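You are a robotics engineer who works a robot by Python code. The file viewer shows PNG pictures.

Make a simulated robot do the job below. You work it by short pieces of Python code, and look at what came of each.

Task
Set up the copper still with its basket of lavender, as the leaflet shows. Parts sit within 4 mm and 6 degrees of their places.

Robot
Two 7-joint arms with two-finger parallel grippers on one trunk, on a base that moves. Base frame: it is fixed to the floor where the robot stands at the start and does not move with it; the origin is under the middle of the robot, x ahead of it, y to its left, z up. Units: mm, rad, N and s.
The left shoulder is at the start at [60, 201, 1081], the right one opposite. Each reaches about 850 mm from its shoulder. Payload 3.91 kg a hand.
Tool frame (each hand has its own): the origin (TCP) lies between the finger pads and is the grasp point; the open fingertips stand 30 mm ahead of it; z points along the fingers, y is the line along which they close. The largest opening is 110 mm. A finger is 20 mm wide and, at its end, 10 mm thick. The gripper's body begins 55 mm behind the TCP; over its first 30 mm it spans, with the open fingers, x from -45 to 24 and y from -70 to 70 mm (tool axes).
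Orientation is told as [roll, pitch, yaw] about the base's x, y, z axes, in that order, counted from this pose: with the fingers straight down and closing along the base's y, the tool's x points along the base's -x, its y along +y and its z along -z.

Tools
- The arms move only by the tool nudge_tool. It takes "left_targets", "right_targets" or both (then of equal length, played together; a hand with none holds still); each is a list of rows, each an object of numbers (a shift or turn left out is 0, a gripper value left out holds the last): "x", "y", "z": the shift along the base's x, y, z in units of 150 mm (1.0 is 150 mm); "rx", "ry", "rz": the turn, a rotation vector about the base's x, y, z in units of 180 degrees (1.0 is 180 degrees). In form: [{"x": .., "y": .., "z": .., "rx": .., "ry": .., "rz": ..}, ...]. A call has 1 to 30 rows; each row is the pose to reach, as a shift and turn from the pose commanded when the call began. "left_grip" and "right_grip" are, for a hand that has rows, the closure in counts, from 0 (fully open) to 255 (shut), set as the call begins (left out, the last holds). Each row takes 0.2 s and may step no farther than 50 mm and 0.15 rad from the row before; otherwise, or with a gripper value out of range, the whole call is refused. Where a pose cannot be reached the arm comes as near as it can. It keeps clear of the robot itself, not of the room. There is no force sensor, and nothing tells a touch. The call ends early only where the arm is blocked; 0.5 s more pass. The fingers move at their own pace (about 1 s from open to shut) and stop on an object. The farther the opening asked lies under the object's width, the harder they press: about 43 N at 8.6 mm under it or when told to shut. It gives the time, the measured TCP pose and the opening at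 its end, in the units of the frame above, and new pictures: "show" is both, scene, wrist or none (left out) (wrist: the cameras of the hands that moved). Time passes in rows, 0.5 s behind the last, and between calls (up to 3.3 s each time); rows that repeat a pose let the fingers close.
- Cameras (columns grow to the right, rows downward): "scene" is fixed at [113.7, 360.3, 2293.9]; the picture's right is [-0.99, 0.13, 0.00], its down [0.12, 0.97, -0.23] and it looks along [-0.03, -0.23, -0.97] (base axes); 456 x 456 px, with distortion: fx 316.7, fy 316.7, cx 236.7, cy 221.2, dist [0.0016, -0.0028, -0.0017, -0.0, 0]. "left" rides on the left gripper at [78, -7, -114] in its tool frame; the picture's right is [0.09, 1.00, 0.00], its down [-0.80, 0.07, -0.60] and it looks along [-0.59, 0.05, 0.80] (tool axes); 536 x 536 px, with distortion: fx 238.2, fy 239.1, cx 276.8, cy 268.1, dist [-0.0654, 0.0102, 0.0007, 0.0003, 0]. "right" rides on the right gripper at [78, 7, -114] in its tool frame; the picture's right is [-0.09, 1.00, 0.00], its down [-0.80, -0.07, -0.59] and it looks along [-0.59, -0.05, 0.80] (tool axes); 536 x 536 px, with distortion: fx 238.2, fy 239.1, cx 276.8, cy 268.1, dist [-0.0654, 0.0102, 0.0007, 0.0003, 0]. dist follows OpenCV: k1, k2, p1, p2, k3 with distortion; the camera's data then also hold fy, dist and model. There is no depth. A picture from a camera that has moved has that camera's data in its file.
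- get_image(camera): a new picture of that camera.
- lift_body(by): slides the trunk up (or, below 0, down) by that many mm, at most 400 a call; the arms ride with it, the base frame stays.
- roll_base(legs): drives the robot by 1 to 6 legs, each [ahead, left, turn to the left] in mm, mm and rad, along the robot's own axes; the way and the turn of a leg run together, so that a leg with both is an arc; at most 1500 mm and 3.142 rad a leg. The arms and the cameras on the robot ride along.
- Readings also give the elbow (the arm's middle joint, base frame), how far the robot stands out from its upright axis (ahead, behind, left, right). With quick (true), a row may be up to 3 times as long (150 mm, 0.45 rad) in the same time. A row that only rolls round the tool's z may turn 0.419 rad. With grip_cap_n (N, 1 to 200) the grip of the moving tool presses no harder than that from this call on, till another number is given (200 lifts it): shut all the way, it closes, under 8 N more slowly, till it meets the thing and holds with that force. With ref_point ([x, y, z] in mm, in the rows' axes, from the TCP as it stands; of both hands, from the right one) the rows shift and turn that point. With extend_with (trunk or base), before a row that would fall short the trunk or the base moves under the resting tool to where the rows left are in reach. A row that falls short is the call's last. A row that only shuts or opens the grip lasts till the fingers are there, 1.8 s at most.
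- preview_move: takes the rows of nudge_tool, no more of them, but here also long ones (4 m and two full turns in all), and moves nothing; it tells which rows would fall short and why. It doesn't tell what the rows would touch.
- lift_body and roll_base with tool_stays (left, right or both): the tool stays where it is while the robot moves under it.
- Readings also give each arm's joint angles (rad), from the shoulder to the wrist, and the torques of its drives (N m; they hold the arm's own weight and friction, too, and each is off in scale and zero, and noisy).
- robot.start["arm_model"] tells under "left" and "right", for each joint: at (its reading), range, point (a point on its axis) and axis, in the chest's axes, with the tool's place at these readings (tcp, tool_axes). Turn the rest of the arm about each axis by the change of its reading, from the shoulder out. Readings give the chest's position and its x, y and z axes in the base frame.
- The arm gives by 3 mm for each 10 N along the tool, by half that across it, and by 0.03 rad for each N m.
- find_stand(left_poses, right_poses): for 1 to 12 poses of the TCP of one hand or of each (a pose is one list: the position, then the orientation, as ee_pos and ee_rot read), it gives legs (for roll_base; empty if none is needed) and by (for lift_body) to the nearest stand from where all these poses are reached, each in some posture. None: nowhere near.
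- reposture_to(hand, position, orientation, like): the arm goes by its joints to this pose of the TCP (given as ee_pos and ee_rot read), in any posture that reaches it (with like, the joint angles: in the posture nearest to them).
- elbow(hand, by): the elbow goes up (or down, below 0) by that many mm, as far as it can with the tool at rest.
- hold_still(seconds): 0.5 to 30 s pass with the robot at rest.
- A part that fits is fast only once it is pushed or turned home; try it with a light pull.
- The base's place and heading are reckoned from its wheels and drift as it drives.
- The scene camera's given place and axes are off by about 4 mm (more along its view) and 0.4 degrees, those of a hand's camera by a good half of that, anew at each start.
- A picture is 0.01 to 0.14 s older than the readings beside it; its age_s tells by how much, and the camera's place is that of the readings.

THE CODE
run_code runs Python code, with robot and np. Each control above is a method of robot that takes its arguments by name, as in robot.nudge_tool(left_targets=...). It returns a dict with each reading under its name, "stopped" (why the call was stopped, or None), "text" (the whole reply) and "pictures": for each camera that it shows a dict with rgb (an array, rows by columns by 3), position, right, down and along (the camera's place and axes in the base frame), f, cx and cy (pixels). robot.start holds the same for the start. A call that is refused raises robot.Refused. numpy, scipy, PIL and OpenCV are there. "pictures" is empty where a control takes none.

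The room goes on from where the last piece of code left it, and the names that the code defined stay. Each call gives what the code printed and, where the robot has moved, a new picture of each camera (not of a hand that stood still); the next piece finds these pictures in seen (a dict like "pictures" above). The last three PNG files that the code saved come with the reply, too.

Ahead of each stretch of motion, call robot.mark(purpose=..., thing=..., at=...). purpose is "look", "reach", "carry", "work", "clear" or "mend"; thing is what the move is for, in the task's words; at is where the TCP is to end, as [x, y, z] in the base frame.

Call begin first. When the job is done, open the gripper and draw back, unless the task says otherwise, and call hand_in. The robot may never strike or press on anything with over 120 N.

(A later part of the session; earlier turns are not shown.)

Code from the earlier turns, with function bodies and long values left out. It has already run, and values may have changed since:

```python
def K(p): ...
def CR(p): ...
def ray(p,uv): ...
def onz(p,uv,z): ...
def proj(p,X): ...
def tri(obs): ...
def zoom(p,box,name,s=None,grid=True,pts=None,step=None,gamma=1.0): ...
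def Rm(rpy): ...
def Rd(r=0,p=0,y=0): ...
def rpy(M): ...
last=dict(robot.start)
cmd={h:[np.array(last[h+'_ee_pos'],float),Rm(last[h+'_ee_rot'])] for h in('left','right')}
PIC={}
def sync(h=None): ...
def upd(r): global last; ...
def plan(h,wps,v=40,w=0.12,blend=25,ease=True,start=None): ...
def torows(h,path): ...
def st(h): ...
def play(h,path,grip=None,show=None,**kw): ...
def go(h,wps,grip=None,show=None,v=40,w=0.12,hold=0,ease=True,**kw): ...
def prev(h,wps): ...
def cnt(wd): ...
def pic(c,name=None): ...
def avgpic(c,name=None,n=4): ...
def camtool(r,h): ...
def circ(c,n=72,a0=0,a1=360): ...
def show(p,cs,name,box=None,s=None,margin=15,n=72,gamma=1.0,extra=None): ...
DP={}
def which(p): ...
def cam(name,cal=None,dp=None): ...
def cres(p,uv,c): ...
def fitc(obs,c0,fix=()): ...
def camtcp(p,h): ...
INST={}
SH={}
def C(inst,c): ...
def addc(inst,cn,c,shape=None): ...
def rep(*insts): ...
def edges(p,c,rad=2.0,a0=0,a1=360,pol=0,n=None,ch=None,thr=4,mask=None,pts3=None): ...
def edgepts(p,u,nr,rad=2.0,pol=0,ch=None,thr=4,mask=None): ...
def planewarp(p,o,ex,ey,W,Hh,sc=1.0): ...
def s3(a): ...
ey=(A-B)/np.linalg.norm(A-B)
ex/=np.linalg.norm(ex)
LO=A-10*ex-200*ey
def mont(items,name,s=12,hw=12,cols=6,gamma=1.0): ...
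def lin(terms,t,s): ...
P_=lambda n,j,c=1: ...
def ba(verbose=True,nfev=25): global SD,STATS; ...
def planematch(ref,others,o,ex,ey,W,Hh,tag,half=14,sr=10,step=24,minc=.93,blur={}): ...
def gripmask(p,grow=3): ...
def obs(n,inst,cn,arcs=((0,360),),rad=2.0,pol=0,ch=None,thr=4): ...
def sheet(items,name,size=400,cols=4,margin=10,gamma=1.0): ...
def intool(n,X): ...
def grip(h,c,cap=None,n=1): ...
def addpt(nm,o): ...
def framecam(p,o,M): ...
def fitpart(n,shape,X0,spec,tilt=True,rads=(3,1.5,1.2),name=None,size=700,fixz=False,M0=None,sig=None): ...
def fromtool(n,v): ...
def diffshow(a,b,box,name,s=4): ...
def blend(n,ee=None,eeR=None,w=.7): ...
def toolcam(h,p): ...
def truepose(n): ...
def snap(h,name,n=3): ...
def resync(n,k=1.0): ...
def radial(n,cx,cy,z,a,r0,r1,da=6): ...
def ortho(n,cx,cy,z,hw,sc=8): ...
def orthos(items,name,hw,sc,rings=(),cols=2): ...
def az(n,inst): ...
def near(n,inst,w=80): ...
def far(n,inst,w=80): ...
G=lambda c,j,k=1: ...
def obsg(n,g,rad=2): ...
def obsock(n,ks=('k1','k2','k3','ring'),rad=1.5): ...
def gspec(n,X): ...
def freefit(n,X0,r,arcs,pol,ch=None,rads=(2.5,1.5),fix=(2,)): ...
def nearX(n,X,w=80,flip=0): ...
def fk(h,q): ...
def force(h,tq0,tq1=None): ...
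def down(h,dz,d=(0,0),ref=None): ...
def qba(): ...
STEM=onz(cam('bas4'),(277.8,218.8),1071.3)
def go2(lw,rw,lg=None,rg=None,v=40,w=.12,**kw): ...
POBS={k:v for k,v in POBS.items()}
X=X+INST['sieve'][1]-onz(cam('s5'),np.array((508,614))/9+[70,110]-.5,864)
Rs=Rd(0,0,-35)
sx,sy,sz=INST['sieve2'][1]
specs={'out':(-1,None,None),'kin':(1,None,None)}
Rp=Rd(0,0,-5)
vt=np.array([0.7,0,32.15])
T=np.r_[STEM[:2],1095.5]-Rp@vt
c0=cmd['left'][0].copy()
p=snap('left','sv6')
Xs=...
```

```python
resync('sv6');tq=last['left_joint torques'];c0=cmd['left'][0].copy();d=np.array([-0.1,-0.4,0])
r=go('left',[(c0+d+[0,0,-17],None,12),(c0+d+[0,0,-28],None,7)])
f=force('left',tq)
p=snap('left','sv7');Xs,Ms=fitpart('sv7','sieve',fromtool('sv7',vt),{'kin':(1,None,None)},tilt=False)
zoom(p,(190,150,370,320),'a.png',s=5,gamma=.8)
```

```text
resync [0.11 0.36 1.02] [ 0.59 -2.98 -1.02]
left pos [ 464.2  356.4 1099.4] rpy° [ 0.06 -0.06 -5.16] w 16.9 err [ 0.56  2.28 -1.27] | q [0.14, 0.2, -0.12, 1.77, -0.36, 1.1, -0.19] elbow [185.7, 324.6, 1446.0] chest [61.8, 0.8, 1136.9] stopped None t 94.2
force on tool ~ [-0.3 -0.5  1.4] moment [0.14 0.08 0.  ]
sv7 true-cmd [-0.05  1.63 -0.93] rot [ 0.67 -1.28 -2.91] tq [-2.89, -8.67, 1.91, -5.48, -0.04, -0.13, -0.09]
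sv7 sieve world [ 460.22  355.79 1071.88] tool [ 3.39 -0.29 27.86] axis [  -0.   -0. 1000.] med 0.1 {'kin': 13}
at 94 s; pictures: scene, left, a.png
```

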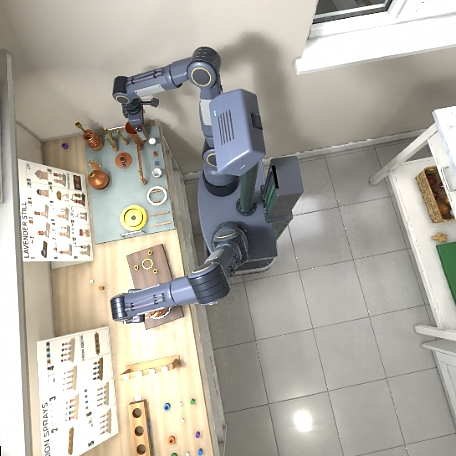

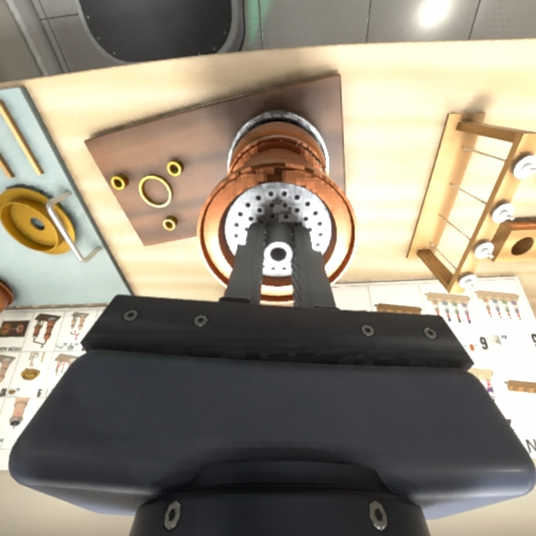

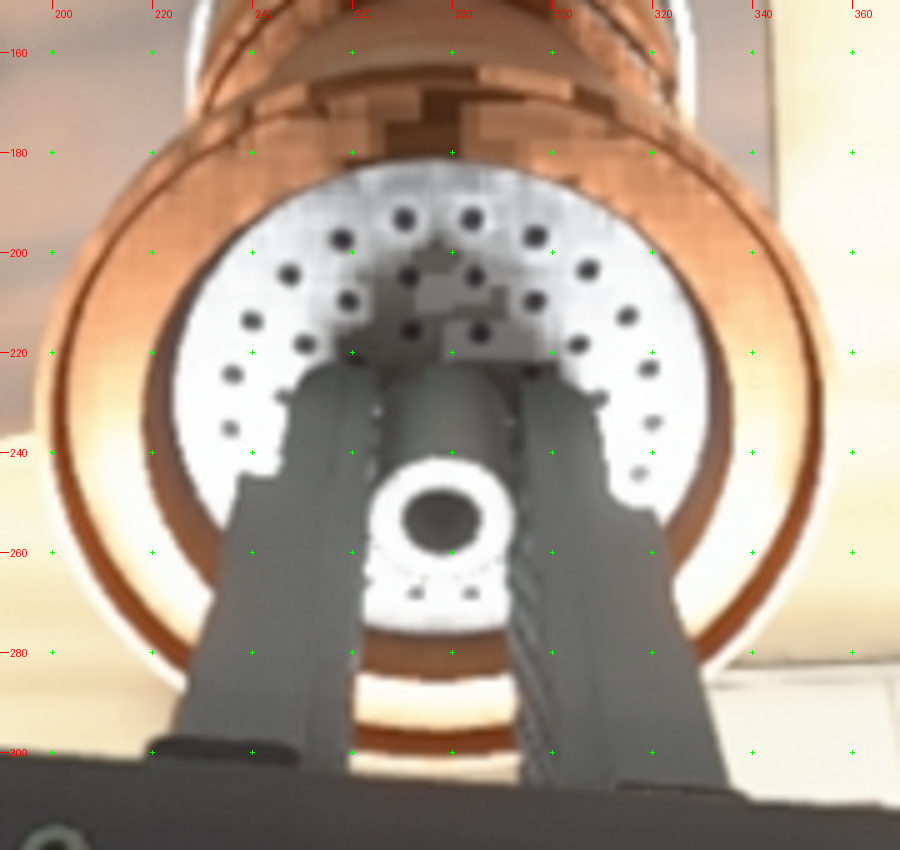

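```python
r=go('left',[(cmd['left'][0]+[0,-0.9,-19],None,12),(cmd['left'][0]+[0,-0.9,-26],None,6)])
f=force('left',tq)
p=snap('left','sv8');print(fromtool('sv8',vt))
zoom(p,(190,150,370,320),'a.png',s=5,gamma=.8)
```

```text
left pos [ 465.   352.9 1077. ] rpy° [ 0.06 -0.11 -5.16] w 16.9 err [ 1.36 -0.32  2.33] | q [0.16, 0.23, -0.12, 1.81, -0.36, 1.03, -0.19] elbow [196.7, 324.5, 1440.4] chest [61.6, 0.6, 1137.0] stopped None t 95.4
force on tool ~ [-1.1 -1.2  7.2] moment [0.42 0.05 0.03]
sv8 true-cmd [0.46 0.04 2.16] rot [ 1.   -2.34 -2.84] tq [-1.8, -6.66, 1.52, -4.36, 0.09, -0.24, -0.12]
[ 463.48  353.36 1044.68]
at 95 s; pictures: scene, left, a.png
```

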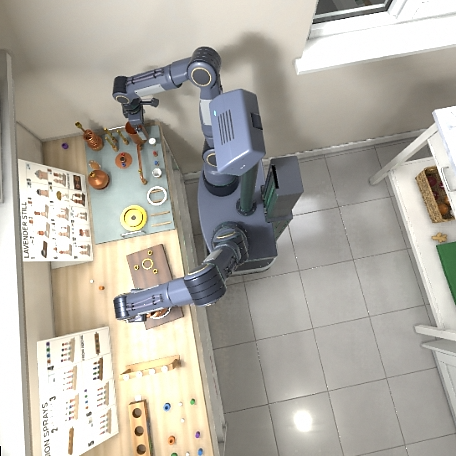

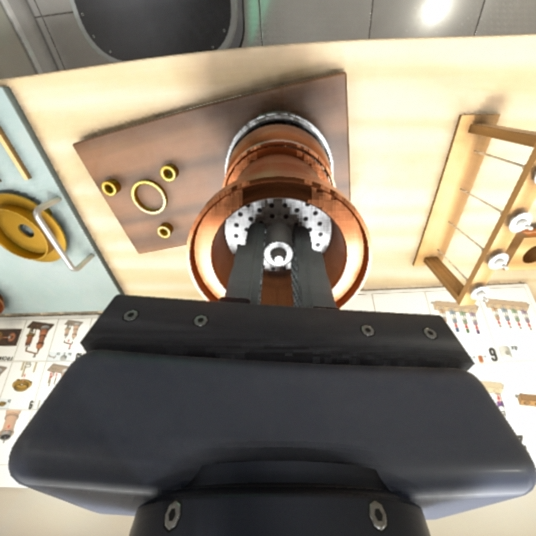

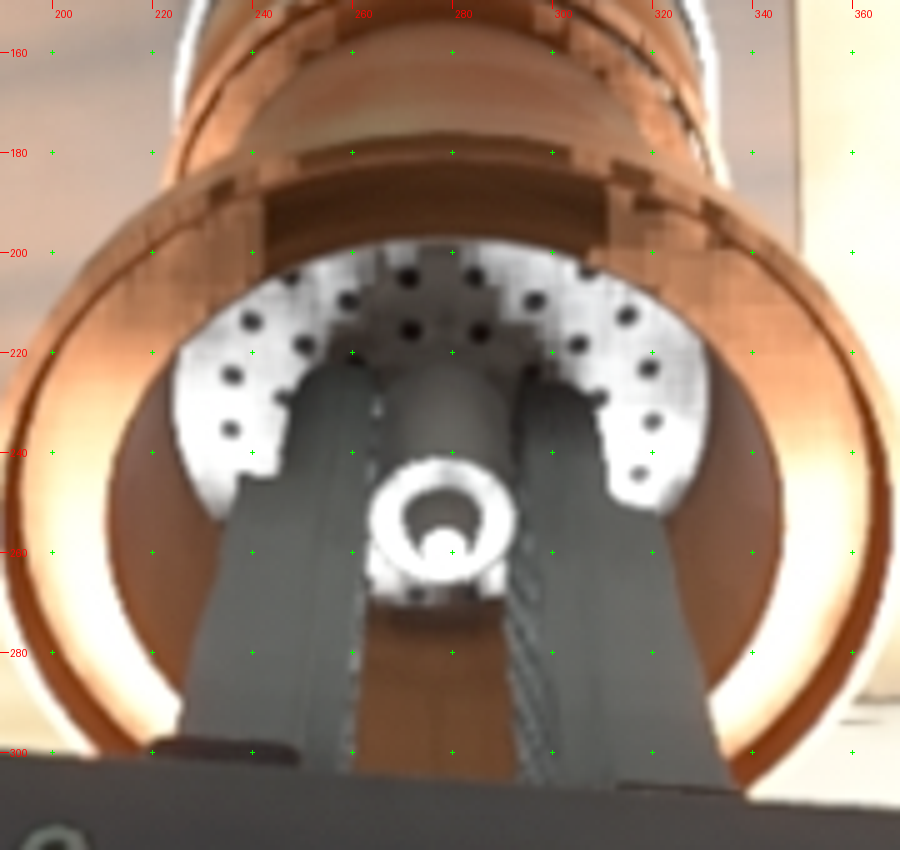

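```python
for rad in(2.5,1.5):
    obsock('sv8',rad=rad);obs('sv8','colH','bore',pol=1,rad=rad);obs('sv8','colH','seat',far('sv8','colH',100),pol=-1,rad=rad);qba()
rep('colH','g2')
c0=cmd['left'][0].copy()
robot.mark(purpose='clear',thing='sieve',at=(c0+[0,0,58]).tolist())
r=grip('left',cnt(27))
r=go('left',[(c0+[0,0,58],None,25)])
p=snap('left','sv9');zoom(p,(190,130,370,300),'a.png',s=5,gamma=.8)
resync('sv9',.7)
gx,gy,gz=INST['g2'][1];Rg=Rd(0,0,-25)
robot.mark(purpose='reach',thing='second gasket',at=[gx,gy,gz+26])
r=go('left',[([460,240,1130],None),([gx,gy+15,975],Rg),([gx,gy,940],None,25),([gx,gy,gz+26+12],None,25),([gx,gy,gz+26.5],None,10)],grip=cnt(101))
p=snap('left','g2a')
for rad in(3,1.5):
    obsg('g2a','g2',rad);qba()
print(intool('g2a',INST['g2'][1]),truepose('g2a')[0]-cmd['left'][0])
zoom(p,(0,0,536,320),'b.png',s=3)
```

```text
colH xy [462.96 353.68] sd [0.49 0.44] {'top': (1083.9, 49.3), 'bore': (1078.3, 37.6), 'seat': (1078.5, 46.7), 'foot': (990.2, 45.3)}
g2 xy [ 432.36 -133.81] sd [0.42 0.4 ] {'out': (874.0, 45.6), 'in': (874.0, 37.1), 'outb': (873.3, 45.6), 'inb': (873.3, 37.0)}
left pos [ 464.7  352.9 1073.6] rpy° [ 0.06 -0.06 -5.16] w 26.9 err [ 1.06 -0.32 -1.07] | q [0.16, 0.24, -0.13, 1.81, -0.36, 1.03, -0.19] elbow [197.3, 326.7, 1443.2] chest [61.9, 0.8, 1136.8] stopped None t 96.2
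left pos [ 464.7  353.5 1130.5] rpy° [ 0.06 -0.06 -5.16] w 26.9 err [ 1.06  0.28 -2.17] | q [0.12, 0.16, -0.1, 1.72, -0.35, 1.21, -0.2] elbow [170.1, 321.8, 1447.2] chest [61.8, 0.8, 1136.9] stopped None t 97.4
sv9 true-cmd [ 0.53  1.   -1.42] rot [ 1.05 -1.02 -2.82] tq [-2.07, -8.15, 2.03, -5.83, 0.04, 0.01, -0.14]
resync [ 0.37  0.7  -0.99] [ 1.05 -1.02 -2.82]
left pos [ 433.2 -134.9  901.1] rpy° [  0.06   0.23 -24.98] w 100.9 err [ 0.84 -1.09  0.61] | q [-0.67, 1.14, 0.14, 1.58, -0.57, 0.76, 0.79] elbow [360.7, 69.9, 1334.2] chest [61.5, -2.4, 1136.8] stopped None t 102.0
g2a true-cmd [ 0.03 -0.66  0.76] rot [ 1.96  3.53 -0.09] tq [-3.93, -15.99, 2.45, -3.5, -0.06, -0.1, -0.13]
[ 0.39  0.62 27.61] [ 0.18 -0.76  1.06]
at 102 s; pictures: scene, left, a.png, b.png
```

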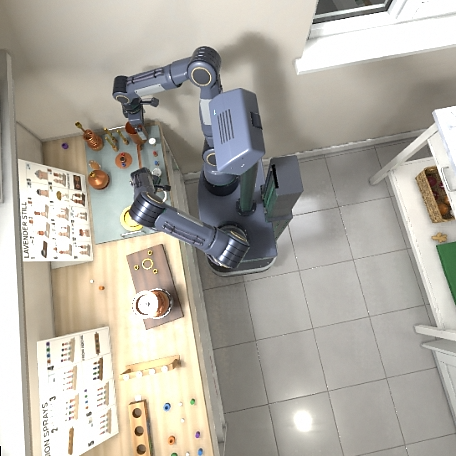

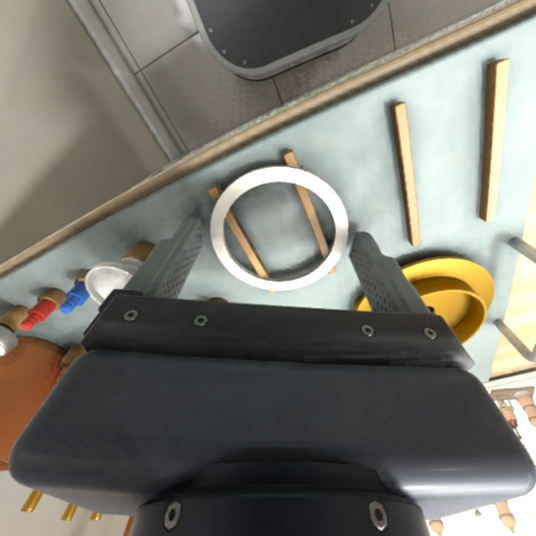

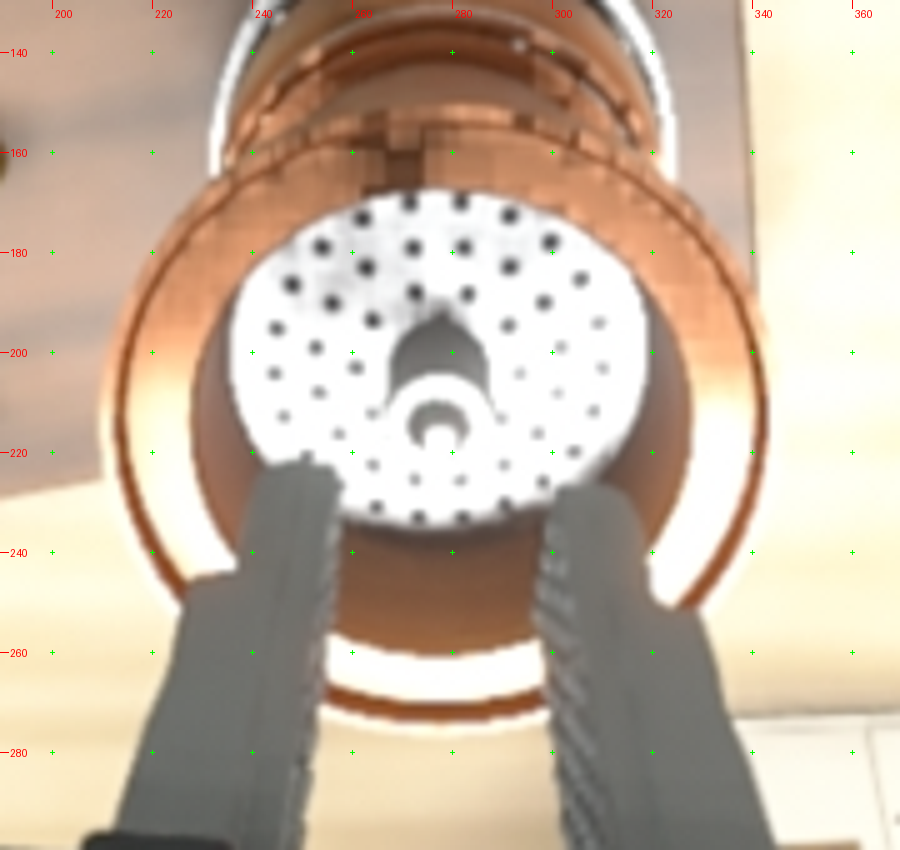

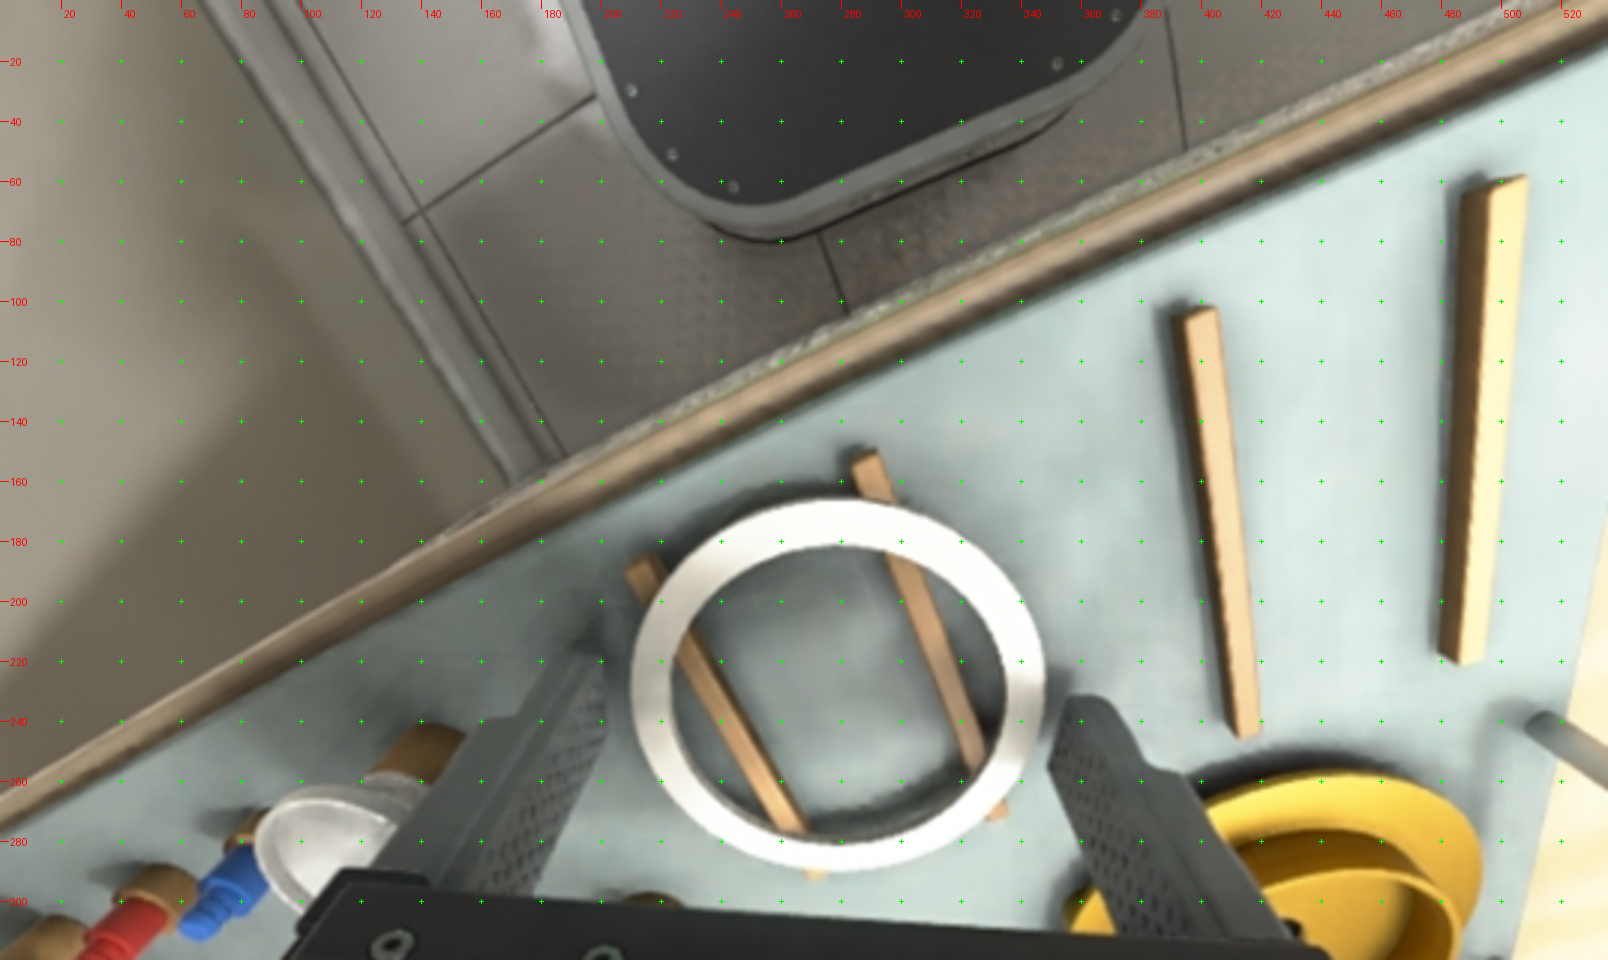

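```python
resync('g2a')
r=go('left',[(cmd['left'][0]+[0,0.3,-2.2],None,7)],ease=False)
r=grip('left',255,cap=14,n=2)
p=snap('left','g2b');X0=fromtool('g2b',[.3,0,25.5]);Xg,Mg=fitpart('g2b','gasket',X0,gspec('g2b',X0));vt=intool('g2b',Xg)
H=INST['colH'][1];Rp=Rd(0,0,-5);T=np.r_[H[:2],H[2]+4+11]-Rp@vt
c0=cmd['left'][0].copy()
robot.mark(purpose='carry',thing='second gasket onto the column',at=(T-[0,0,11]).tolist())
if 86<last['left_grip_width']<93 and vt[2]<26.8:
    r=go('left',[(c0+[0,0,35],None,20),([440,40,1060],None),([452,240,1142],Rp),([T[0],T[1],1142],None,30),(T,None,12)],v=35)
    p=snap('left','g2c');zoom(p,(170,120,390,320),'a.png',s=5)
```

```text
resync [ 0.18 -0.76  1.06] [ 1.43  3.49 -0.1 ]
left pos [ 432.3 -135.1  898.6] rpy° [  0.06   0.34 -24.98] w 100.9 err [-0.23 -0.83 -0.75] | q [-0.67, 1.15, 0.14, 1.58, -0.57, 0.76, 0.79] elbow [361.4, 67.6, 1330.6] chest [61.5, -2.4, 1136.8] stopped None t 102.6
left pos [ 432.  -135.4  898.9] rpy° [  0.06   0.23 -24.98] w 88.9 err [-0.53 -1.13 -0.45] | q [-0.67, 1.15, 0.14, 1.58, -0.57, 0.76, 0.79] elbow [361.4, 67.6, 1330.6] chest [61.5, -2.4, 1136.8] stopped None t 104.4
g2b true-cmd [-0.77 -0.28  0.26] rot [ 1.38  3.54 -0.12] tq [-4.0, -15.54, 2.48, -3.35, -0.03, -0.07, -0.13]
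g2b gasket world [ 431.16 -134.01  875.31] tool [ 0.69  0.24 24.3 ] axis [ -3.1   21.48 999.76] med 0.12 {'out': 72, 'in': 90}
left pos [ 465.   352.4 1122.7] rpy° [-0.06  0.   -4.7 ] w 88.9 err [ 1.37 -1.   -0.55] | q [0.14, 0.17, -0.09, 1.73, -0.35, 1.18, -0.18] elbow [176.4, 325.1, 1447.7] chest [61.3, -0.4, 1136.2] stopped None t 109.6
g2c true-cmd [ 1.08 -0.93 -0.18] rot [-1.6  -0.36  4.68] tq [-3.06, -8.97, 2.29, -5.74, -0.04, 0.03, -0.07]
at 110 s; pictures: scene, left, a.png
```

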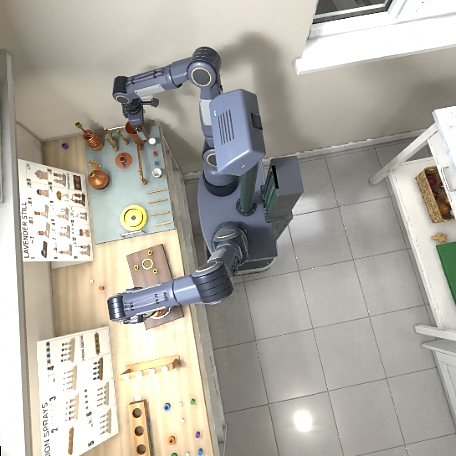

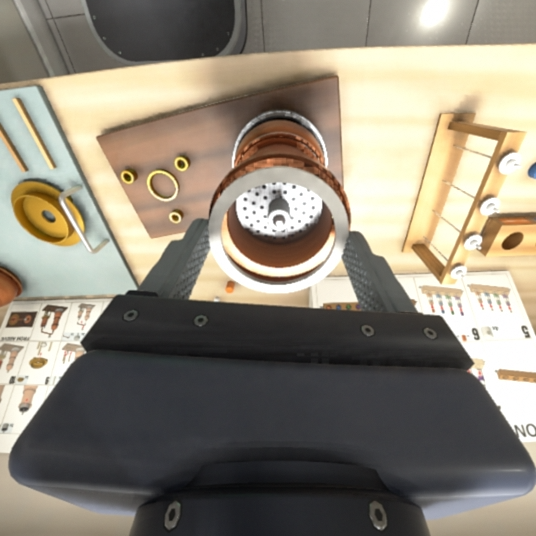

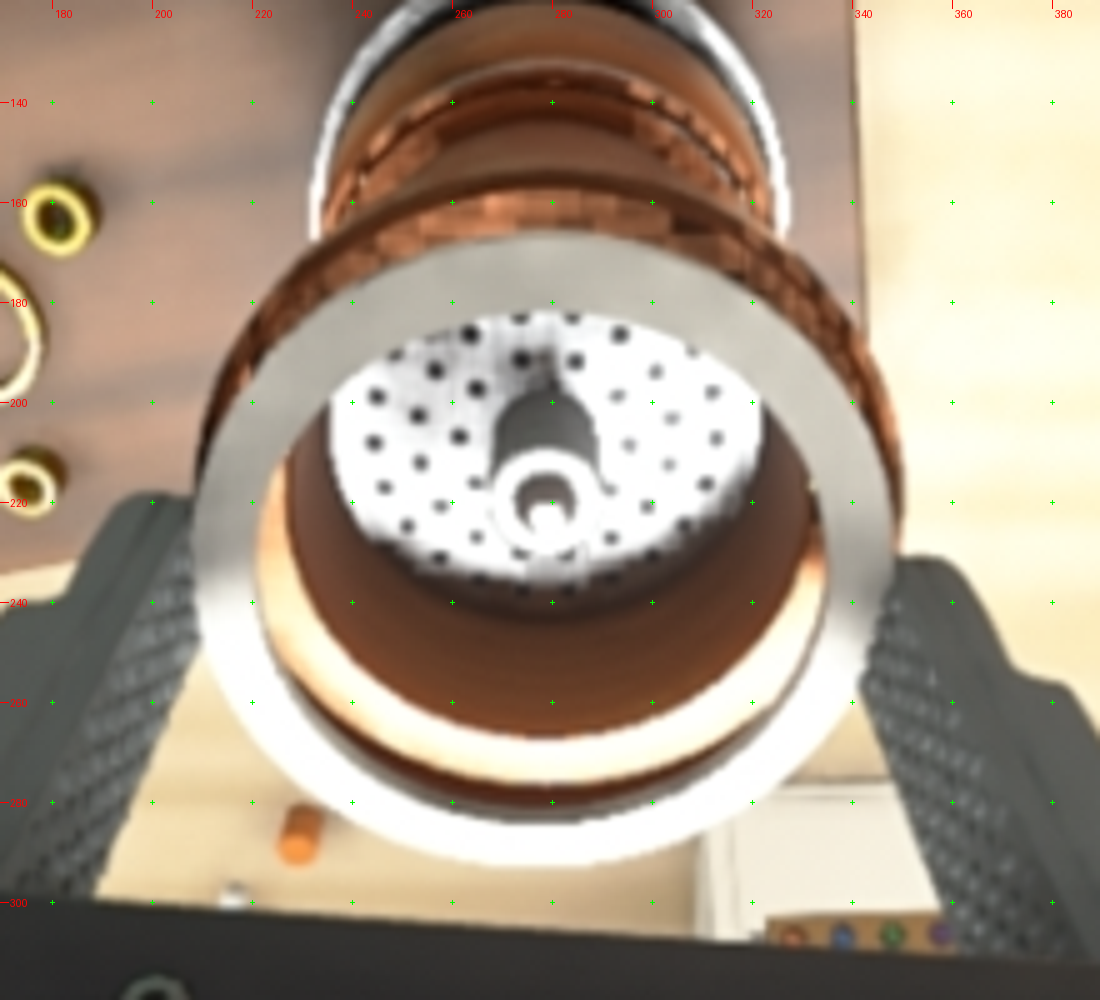

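```python
for rad in(2.5,1.5):
    obsock('g2c',rad=rad);obs('g2c','colH','bore',far('g2c','colH',95),pol=1,rad=rad);obs('g2c','colH','seat',far('g2c','colH',45),pol=-1,rad=rad);qba()
X0=fromtool('g2c',vt);Xg,Mg=fitpart('g2c','gasket',X0,gspec('g2c',X0));vt=intool('g2c',Xg)
H=INST['colH'][1];resync('g2c');d=H-Xg;print(d,intool('g2c',H))
dz=-(intool('g2c',H)[2]-30.2)
r=go('left',[(cmd['left'][0]+[d[0],d[1],dz],None,7)])
p=snap('left','g2d')
for rad in(2.5,1.5):
    obsock('g2d',rad=rad);obs('g2d','colH','bore',far('g2d','colH',80),pol=1,rad=rad);qba()
print(intool('g2d',INST['colH'][1]),vt);zoom(p,(190,140,370,310),'a.png',s=6)
```

```text
g2c gasket world [ 463.82  352.95 1098.54] tool [ 0.93  0.19 24.23] axis [-19.31  22.01 999.57] med 0.11 {'out': 69, 'in': 69}
resync [ 1.1  -0.68 -0.48] [-1.1  -0.25  4.57]
[ -0.82   0.73 -14.59] [ 1.81  0.87 38.82]
left pos [ 464.9  352.6 1114.5] rpy° [-0.17  0.   -4.81] w 88.9 err [ 0.99 -0.85  0.35] | q [0.15, 0.17, -0.09, 1.75, -0.35, 1.15, -0.19] elbow [177.5, 325.1, 1447.6] chest [61.3, -0.5, 1136.3] stopped None t 110.4
g2d true-cmd [ 0.14 -0.31  1.15] rot [-2.56 -0.69  2.81] tq [-1.36, -7.98, 1.2, -5.01, -0.31, -0.14, -0.22]
[ 0.89  1.1  30.97] [ 0.93  0.19 24.23]
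at 110 s; pictures: scene, left, a.png
```

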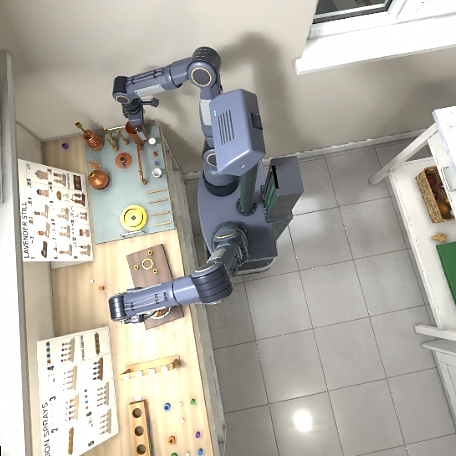

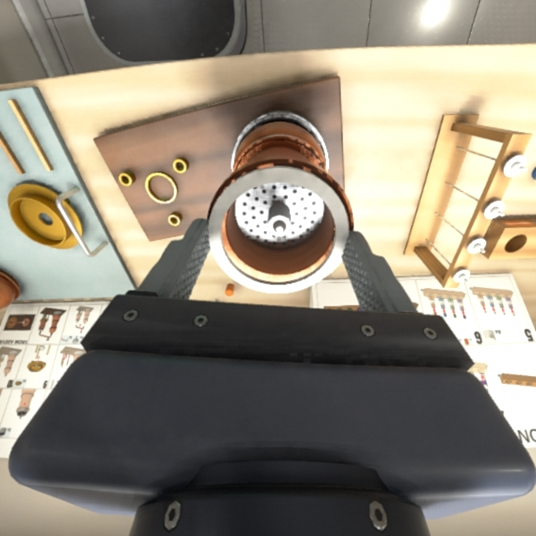

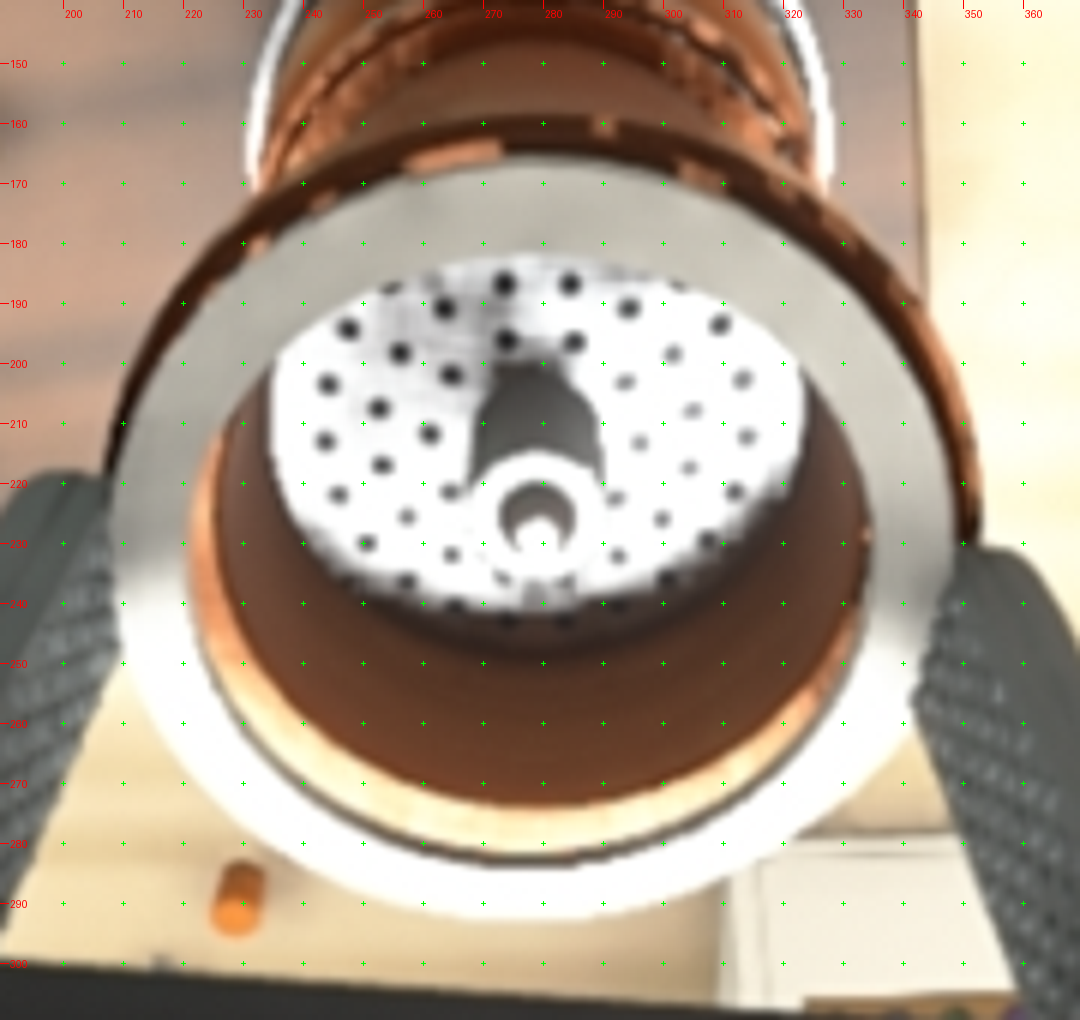

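```python
r=go('left',[(cmd['left'][0]+[0.1,1.0,0.4],None,7)],ease=False)
p=snap('left','g2e')
for rad in(2.5,1.5):
    obsock('g2e',rad=rad);obs('g2e','colH','bore',far('g2e','colH',80),pol=1,rad=rad);qba()
e=intool('g2e',INST['colH'][1]);print(e,vt)
if np.hypot(e[0]-vt[0],e[1])<1.0:
    robot.mark(purpose='clear',thing='second gasket',at=cmd['left'][0].tolist())
    r=grip('left',0)
    p=snap('left','g2f');DP['g2f']=DP['g2e']
    X0=INST['colH'][1]+[0,0,-2];Xg,Mg=fitpart('g2f','gasket',X0,gspec('g2f',X0),name='a.png');print(Xg-INST['colH'][1])
zoom(PIC['col1'],(170,155,250,260),'b.png',s=9,gamma=.8)
zoom(PIC['col3'],(0,215,50,290),'c.png',s=10,gamma=.8)
```

```text
left pos [ 465.   352.8 1114.6] rpy° [-0.17  0.   -4.81] w 88.9 err [ 0.99 -1.65  0.05] | q [0.15, 0.18, -0.09, 1.75, -0.35, 1.16, -0.19] elbow [176.2, 323.9, 1446.9] chest [61.2, -0.8, 1136.3] stopped None t 110.7
g2e true-cmd [-0.03 -1.16  0.25] rot [-2.31 -0.04  2.99] tq [-1.83, -7.55, 1.51, -5.73, -0.27, -0.14, -0.19]
[ 0.93  0.52 30.94] [ 0.93  0.19 24.23]
left pos [ 463.3  352.7 1114.9] rpy° [-0.06  0.06 -4.7 ] w 110.1 err [-0.71 -1.75  0.35] | q [0.15, 0.18, -0.09, 1.75, -0.35, 1.16, -0.19] elbow [176.2, 323.9, 1446.9] chest [61.2, -0.4, 1136.2] stopped None t 111.9
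g2f true-cmd [-1.08 -1.03  0.92] rot [-0.87  0.35  3.92] tq [-2.48, -8.87, 1.97, -5.49, -0.03, -0.03, -0.1]
g2f gasket world [ 463.23  353.34 1083.48] tool [-0.38  0.04 32.08] axis [  0.97   3.11 999.99] med 0.12 {'out': 90, 'in': 68}
[ 0.2  -0.42 -0.47]
at 112 s; pictures: scene, left, a.png, b.png, c.png
```

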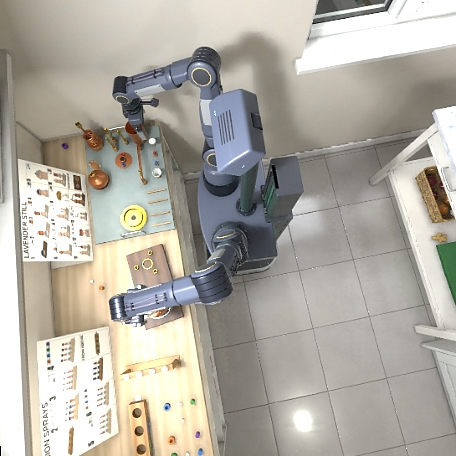

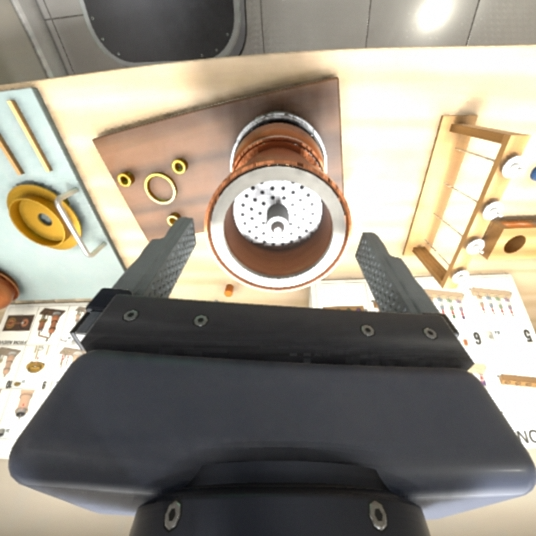

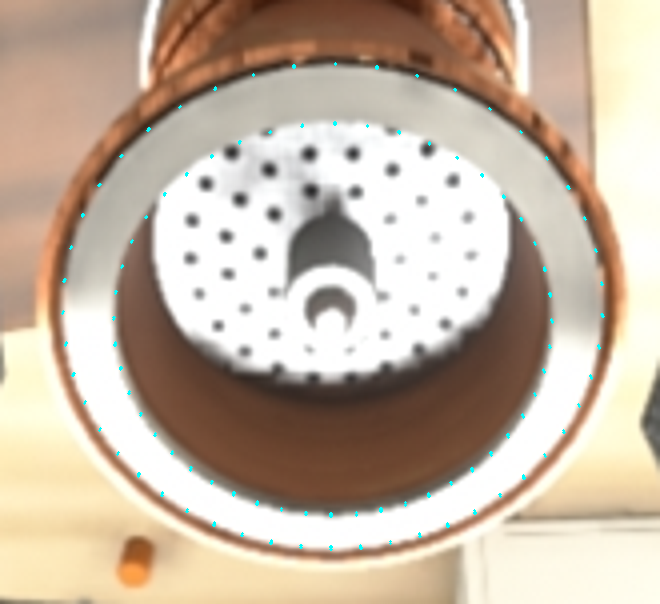

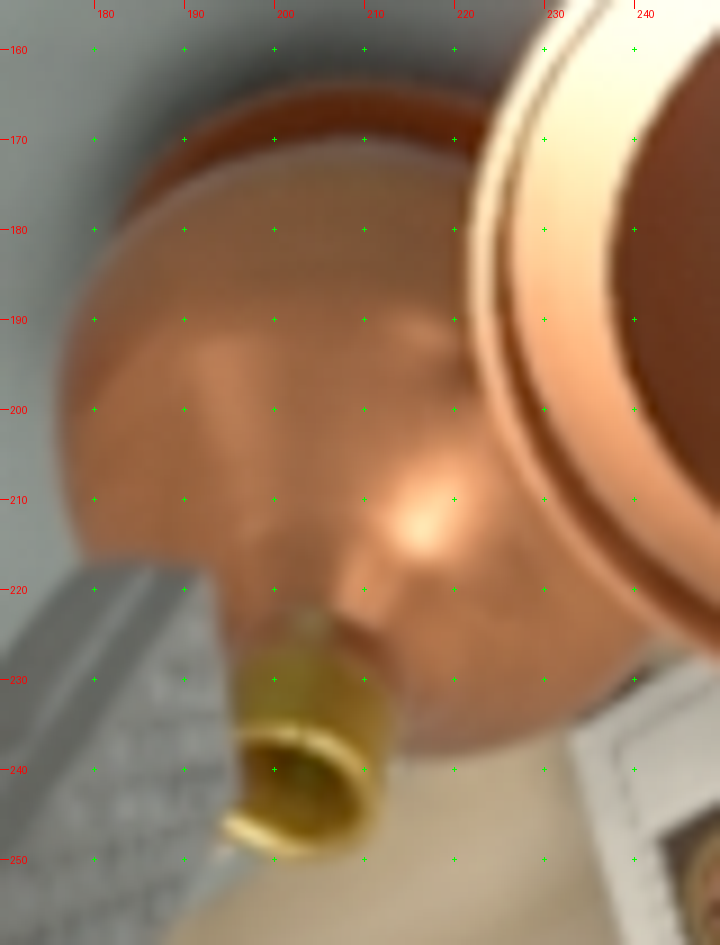

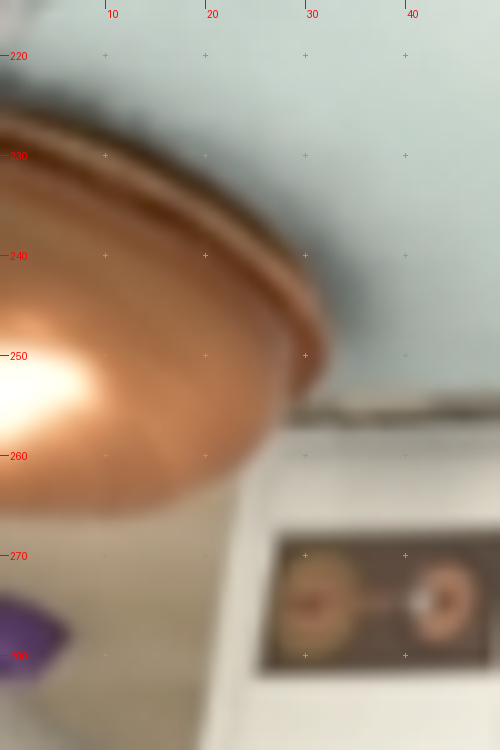

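```python
INST['g2H']=['gasket',Xg.copy()]
obs('g2f','g2H','out',pol=-1,ch=(0,0,1),rad=1.5);obs('g2f','g2H','in',pol=1,ch=(0,0,1),rad=1.5);obsock('g2f',('k1','k2','ring'));qba();rep('g2H','colH')
X,e=tri([(cam('col1'),(202.3,242.8)),(cam('s6'),np.array((200,582))/9+[70,110]-.5),(cam('pot1'),(0,0))][:2]);print(X,e)
addc('dome','top',np.r_[X,9.5])
Rdm=Rd(0,-28,-38);Td=X+[0,0,-7]-22*Rdm[:,2];print(Td)
resync('g2f',.7)
prev('left',[(Td+[-10,8,45],Rdm),(Td,Rdm)])
sheet([('col1','dome'),('s6','dome')],'a.png',size=500,margin=40)
```

```text
g2H xy [463.21 353.82] sd [0.6  0.51] {'out': (1083.1, 45.5), 'in': (1083.1, 37.1), 'outb': (1082.4, 45.5), 'inb': (1082.4, 37.1)}
colH xy [463.04 353.74] sd [0.48 0.43] {'top': (1084.0, 49.3), 'bore': (1078.3, 37.6), 'seat': (1078.5, 46.7), 'foot': (990.1, 45.3)}
[ 690.83 -239.25  963.94] [[-0.4, -0.3], [-0.1, 0.0]]
[ 682.69 -232.89  976.37]
resync [-0.84 -0.43  0.52] [0.01 0.65 4.22]
every row is in reach
at 112 s; pictures: scene, a.png
```

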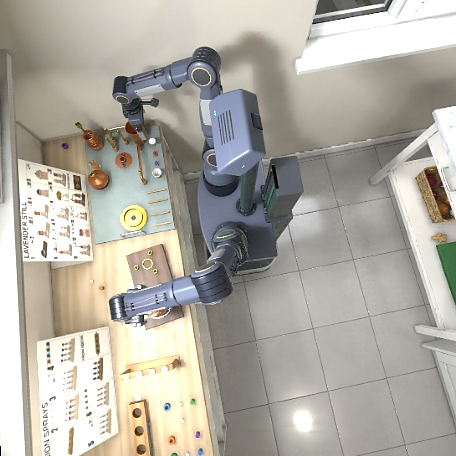

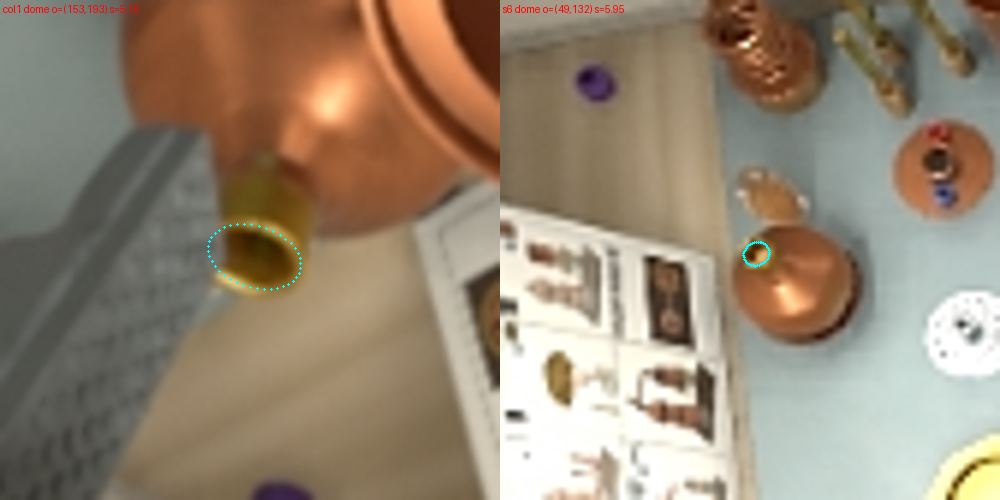

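```python
c0=cmd['left'][0].copy()
robot.mark(purpose='reach',thing='copper dome',at=Td.tolist())
r=go('left',[(c0+[0,0,25],None,25),([500,240,1135],Rd(0,-5,-12)),(Td+[-25,35,70],Rdm),(Td+[-8,6,40],None,20)],grip=cnt(50))
p=snap('left','dm1');zoom(p,(0,0,536,320),'a.png',s=3);zoom(p,(200,110,360,290),'b.png',s=6,gamma=.8)
```

```text
left pos [ 673.4 -225.2 1016.9] rpy° [  0.17 -28.07 -38.27] w 50.0 err [-1.29  1.69  0.53] | q [-0.59, 1.32, 0.19, 0.76, -0.59, 0.84, 0.22] elbow [393.0, 59.5, 1277.2] chest [61.0, -0.2, 1136.7] stopped None t 117.0
dm1 true-cmd [-1.28  2.08  0.57] rot [ 0.75 -2.27 -3.51] tq [-5.45, -19.63, 2.04, -6.39, -0.1, -0.6, -0.13]
at 117 s; pictures: scene, left, a.png, b.png
```

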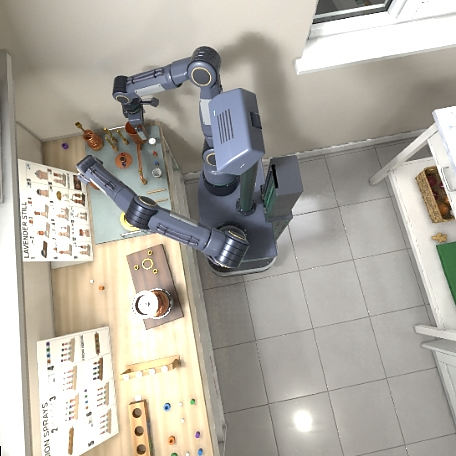

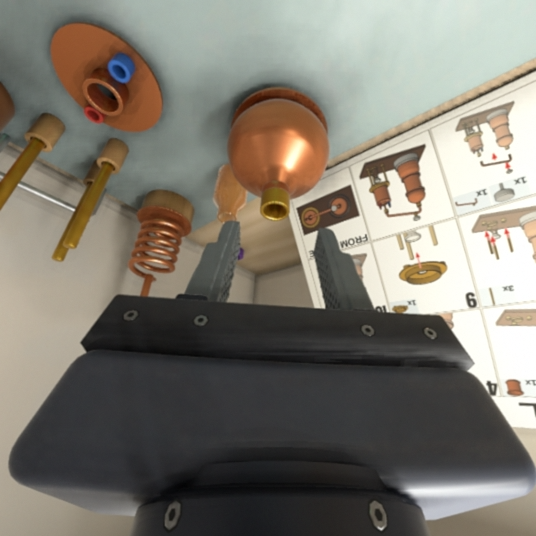

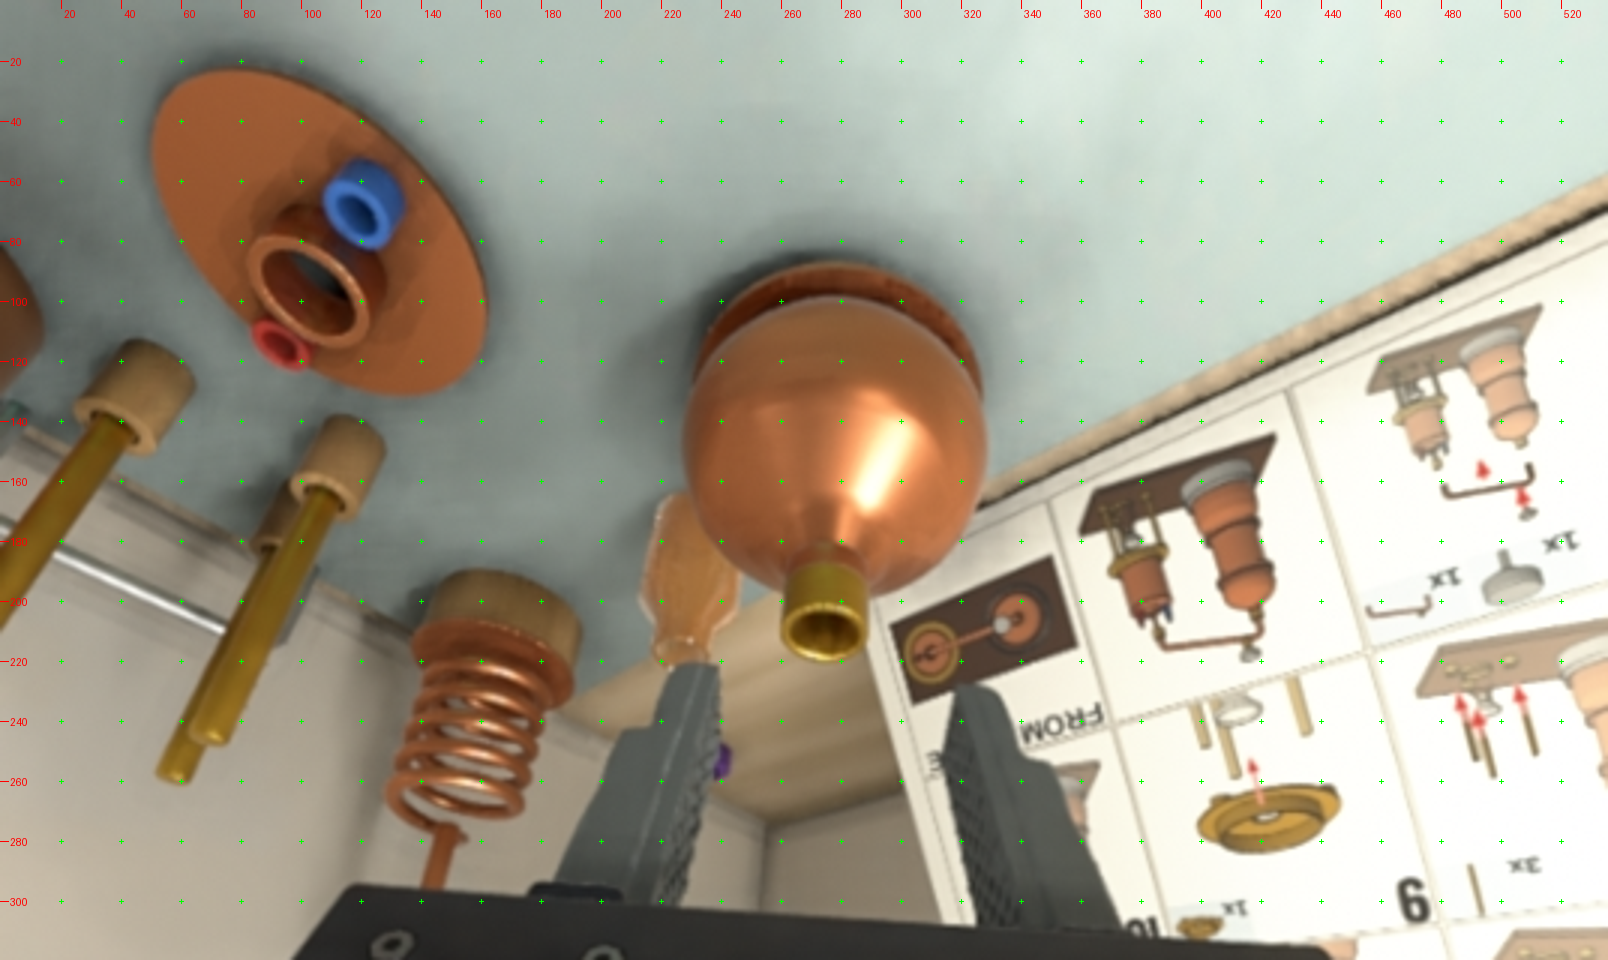

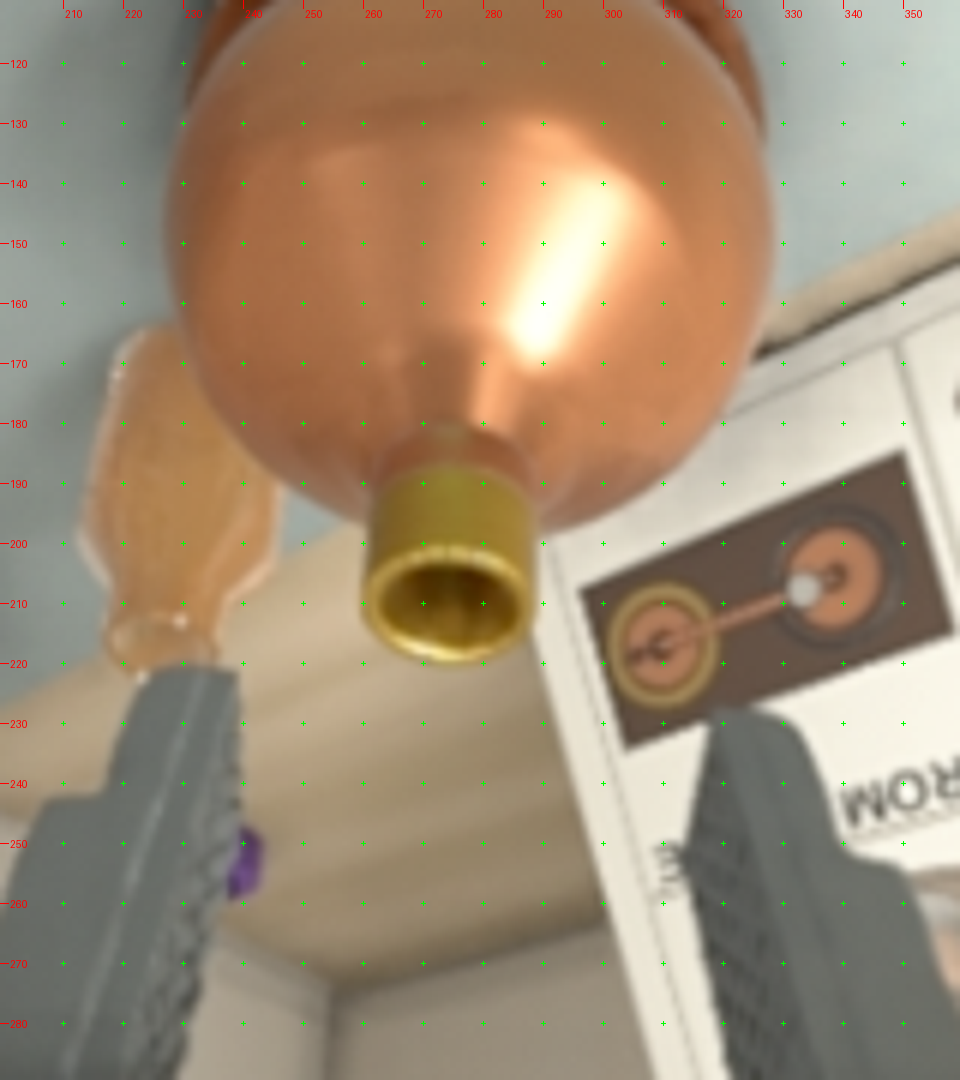

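```python
planematch('leaf2',['dm1'],LO,ex,ey,430,300,'lf',minc=.95);qba()
def z6(a,o=(200,110),s=6): return np.array(a,float)/s+o-.5
c=fitc([('dm1',z6([(362,605),(450,548),(535,605),(450,662)])),('col1',z6([(300,724),(380,790),(300,856),(222,822)],(170,155),9)),('col2',s3([(515,885),(548,868),(585,890)]))],[690,-239,964,10.5]);print(c)
INST['dome'][1]=c[0][:3].copy();SH[('dome','top')]=np.array([0,c[0][3]]);dx_,dy_=c[0][:2]
c=fitc([('dm1',z6([(372,520),(400,478),(455,463),(510,482),(533,520)]))],[dx_,dy_,948,10.5],fix=(0,1));print('brass bottom',c);addc('dome','bb',c[0])
c=fitc([('dm1',s3([(694,380),(735,302),(838,262),(935,300),(982,385)])),('col1',z6([(115,225),(200,130),(350,80),(470,100)],(170,155),9))],[dx_,dy_,875,45.5],fix=(0,1));print('flange',c);addc('dome','foot',c[0])
SH[('dome','in')]=np.array([0,8.])
for rad in(2,1.5):
    obs('dm1','dome','top',far('dm1','dome',90),pol=-1,rad=rad,ch=(.5,.5,-.6));obs('dm1','dome','in',pol=1,rad=rad);obs('col1','dome','in',pol=1,rad=rad)
    for n in('dm1','col1','col2','sv1','sv3'): obs(n,'dome','foot',near(n,'dome',70 if n=='dm1' else 45),ch=(1,-.5,-.5),pol=-1,rad=rad)
    qba()
rep('dome');print(truepose('dm1')[0]-cmd['left'][0])
sheet([('dm1','dome'),('col1','dome'),('col2','dome'),('sv1','dome')],'a.png',size=700,cols=2)
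```

```text
{'dm1': 6}
(array([ 699.87, -249.53,  951.72,   11.85]), 0.92)
brass bottom (array([ 699.87, -249.53,  936.75,   11.44]), 0.17)
flange (array([ 699.87, -249.53,  860.78,   48.18]), 0.92)
few edges sv1 dome foot
few edges sv3 dome foot
few edges sv1 dome foot
dome xy [ 693.1 -243.5] sd [0.7  0.75] {'top': (959.9, 10.5), 'bb': (944.5, 11.4), 'foot': (872.4, 44.9), 'in': (959.5, 8.9)}
[-0.75  1.86  1.2 ]
at 117 s; pictures: a.png
```

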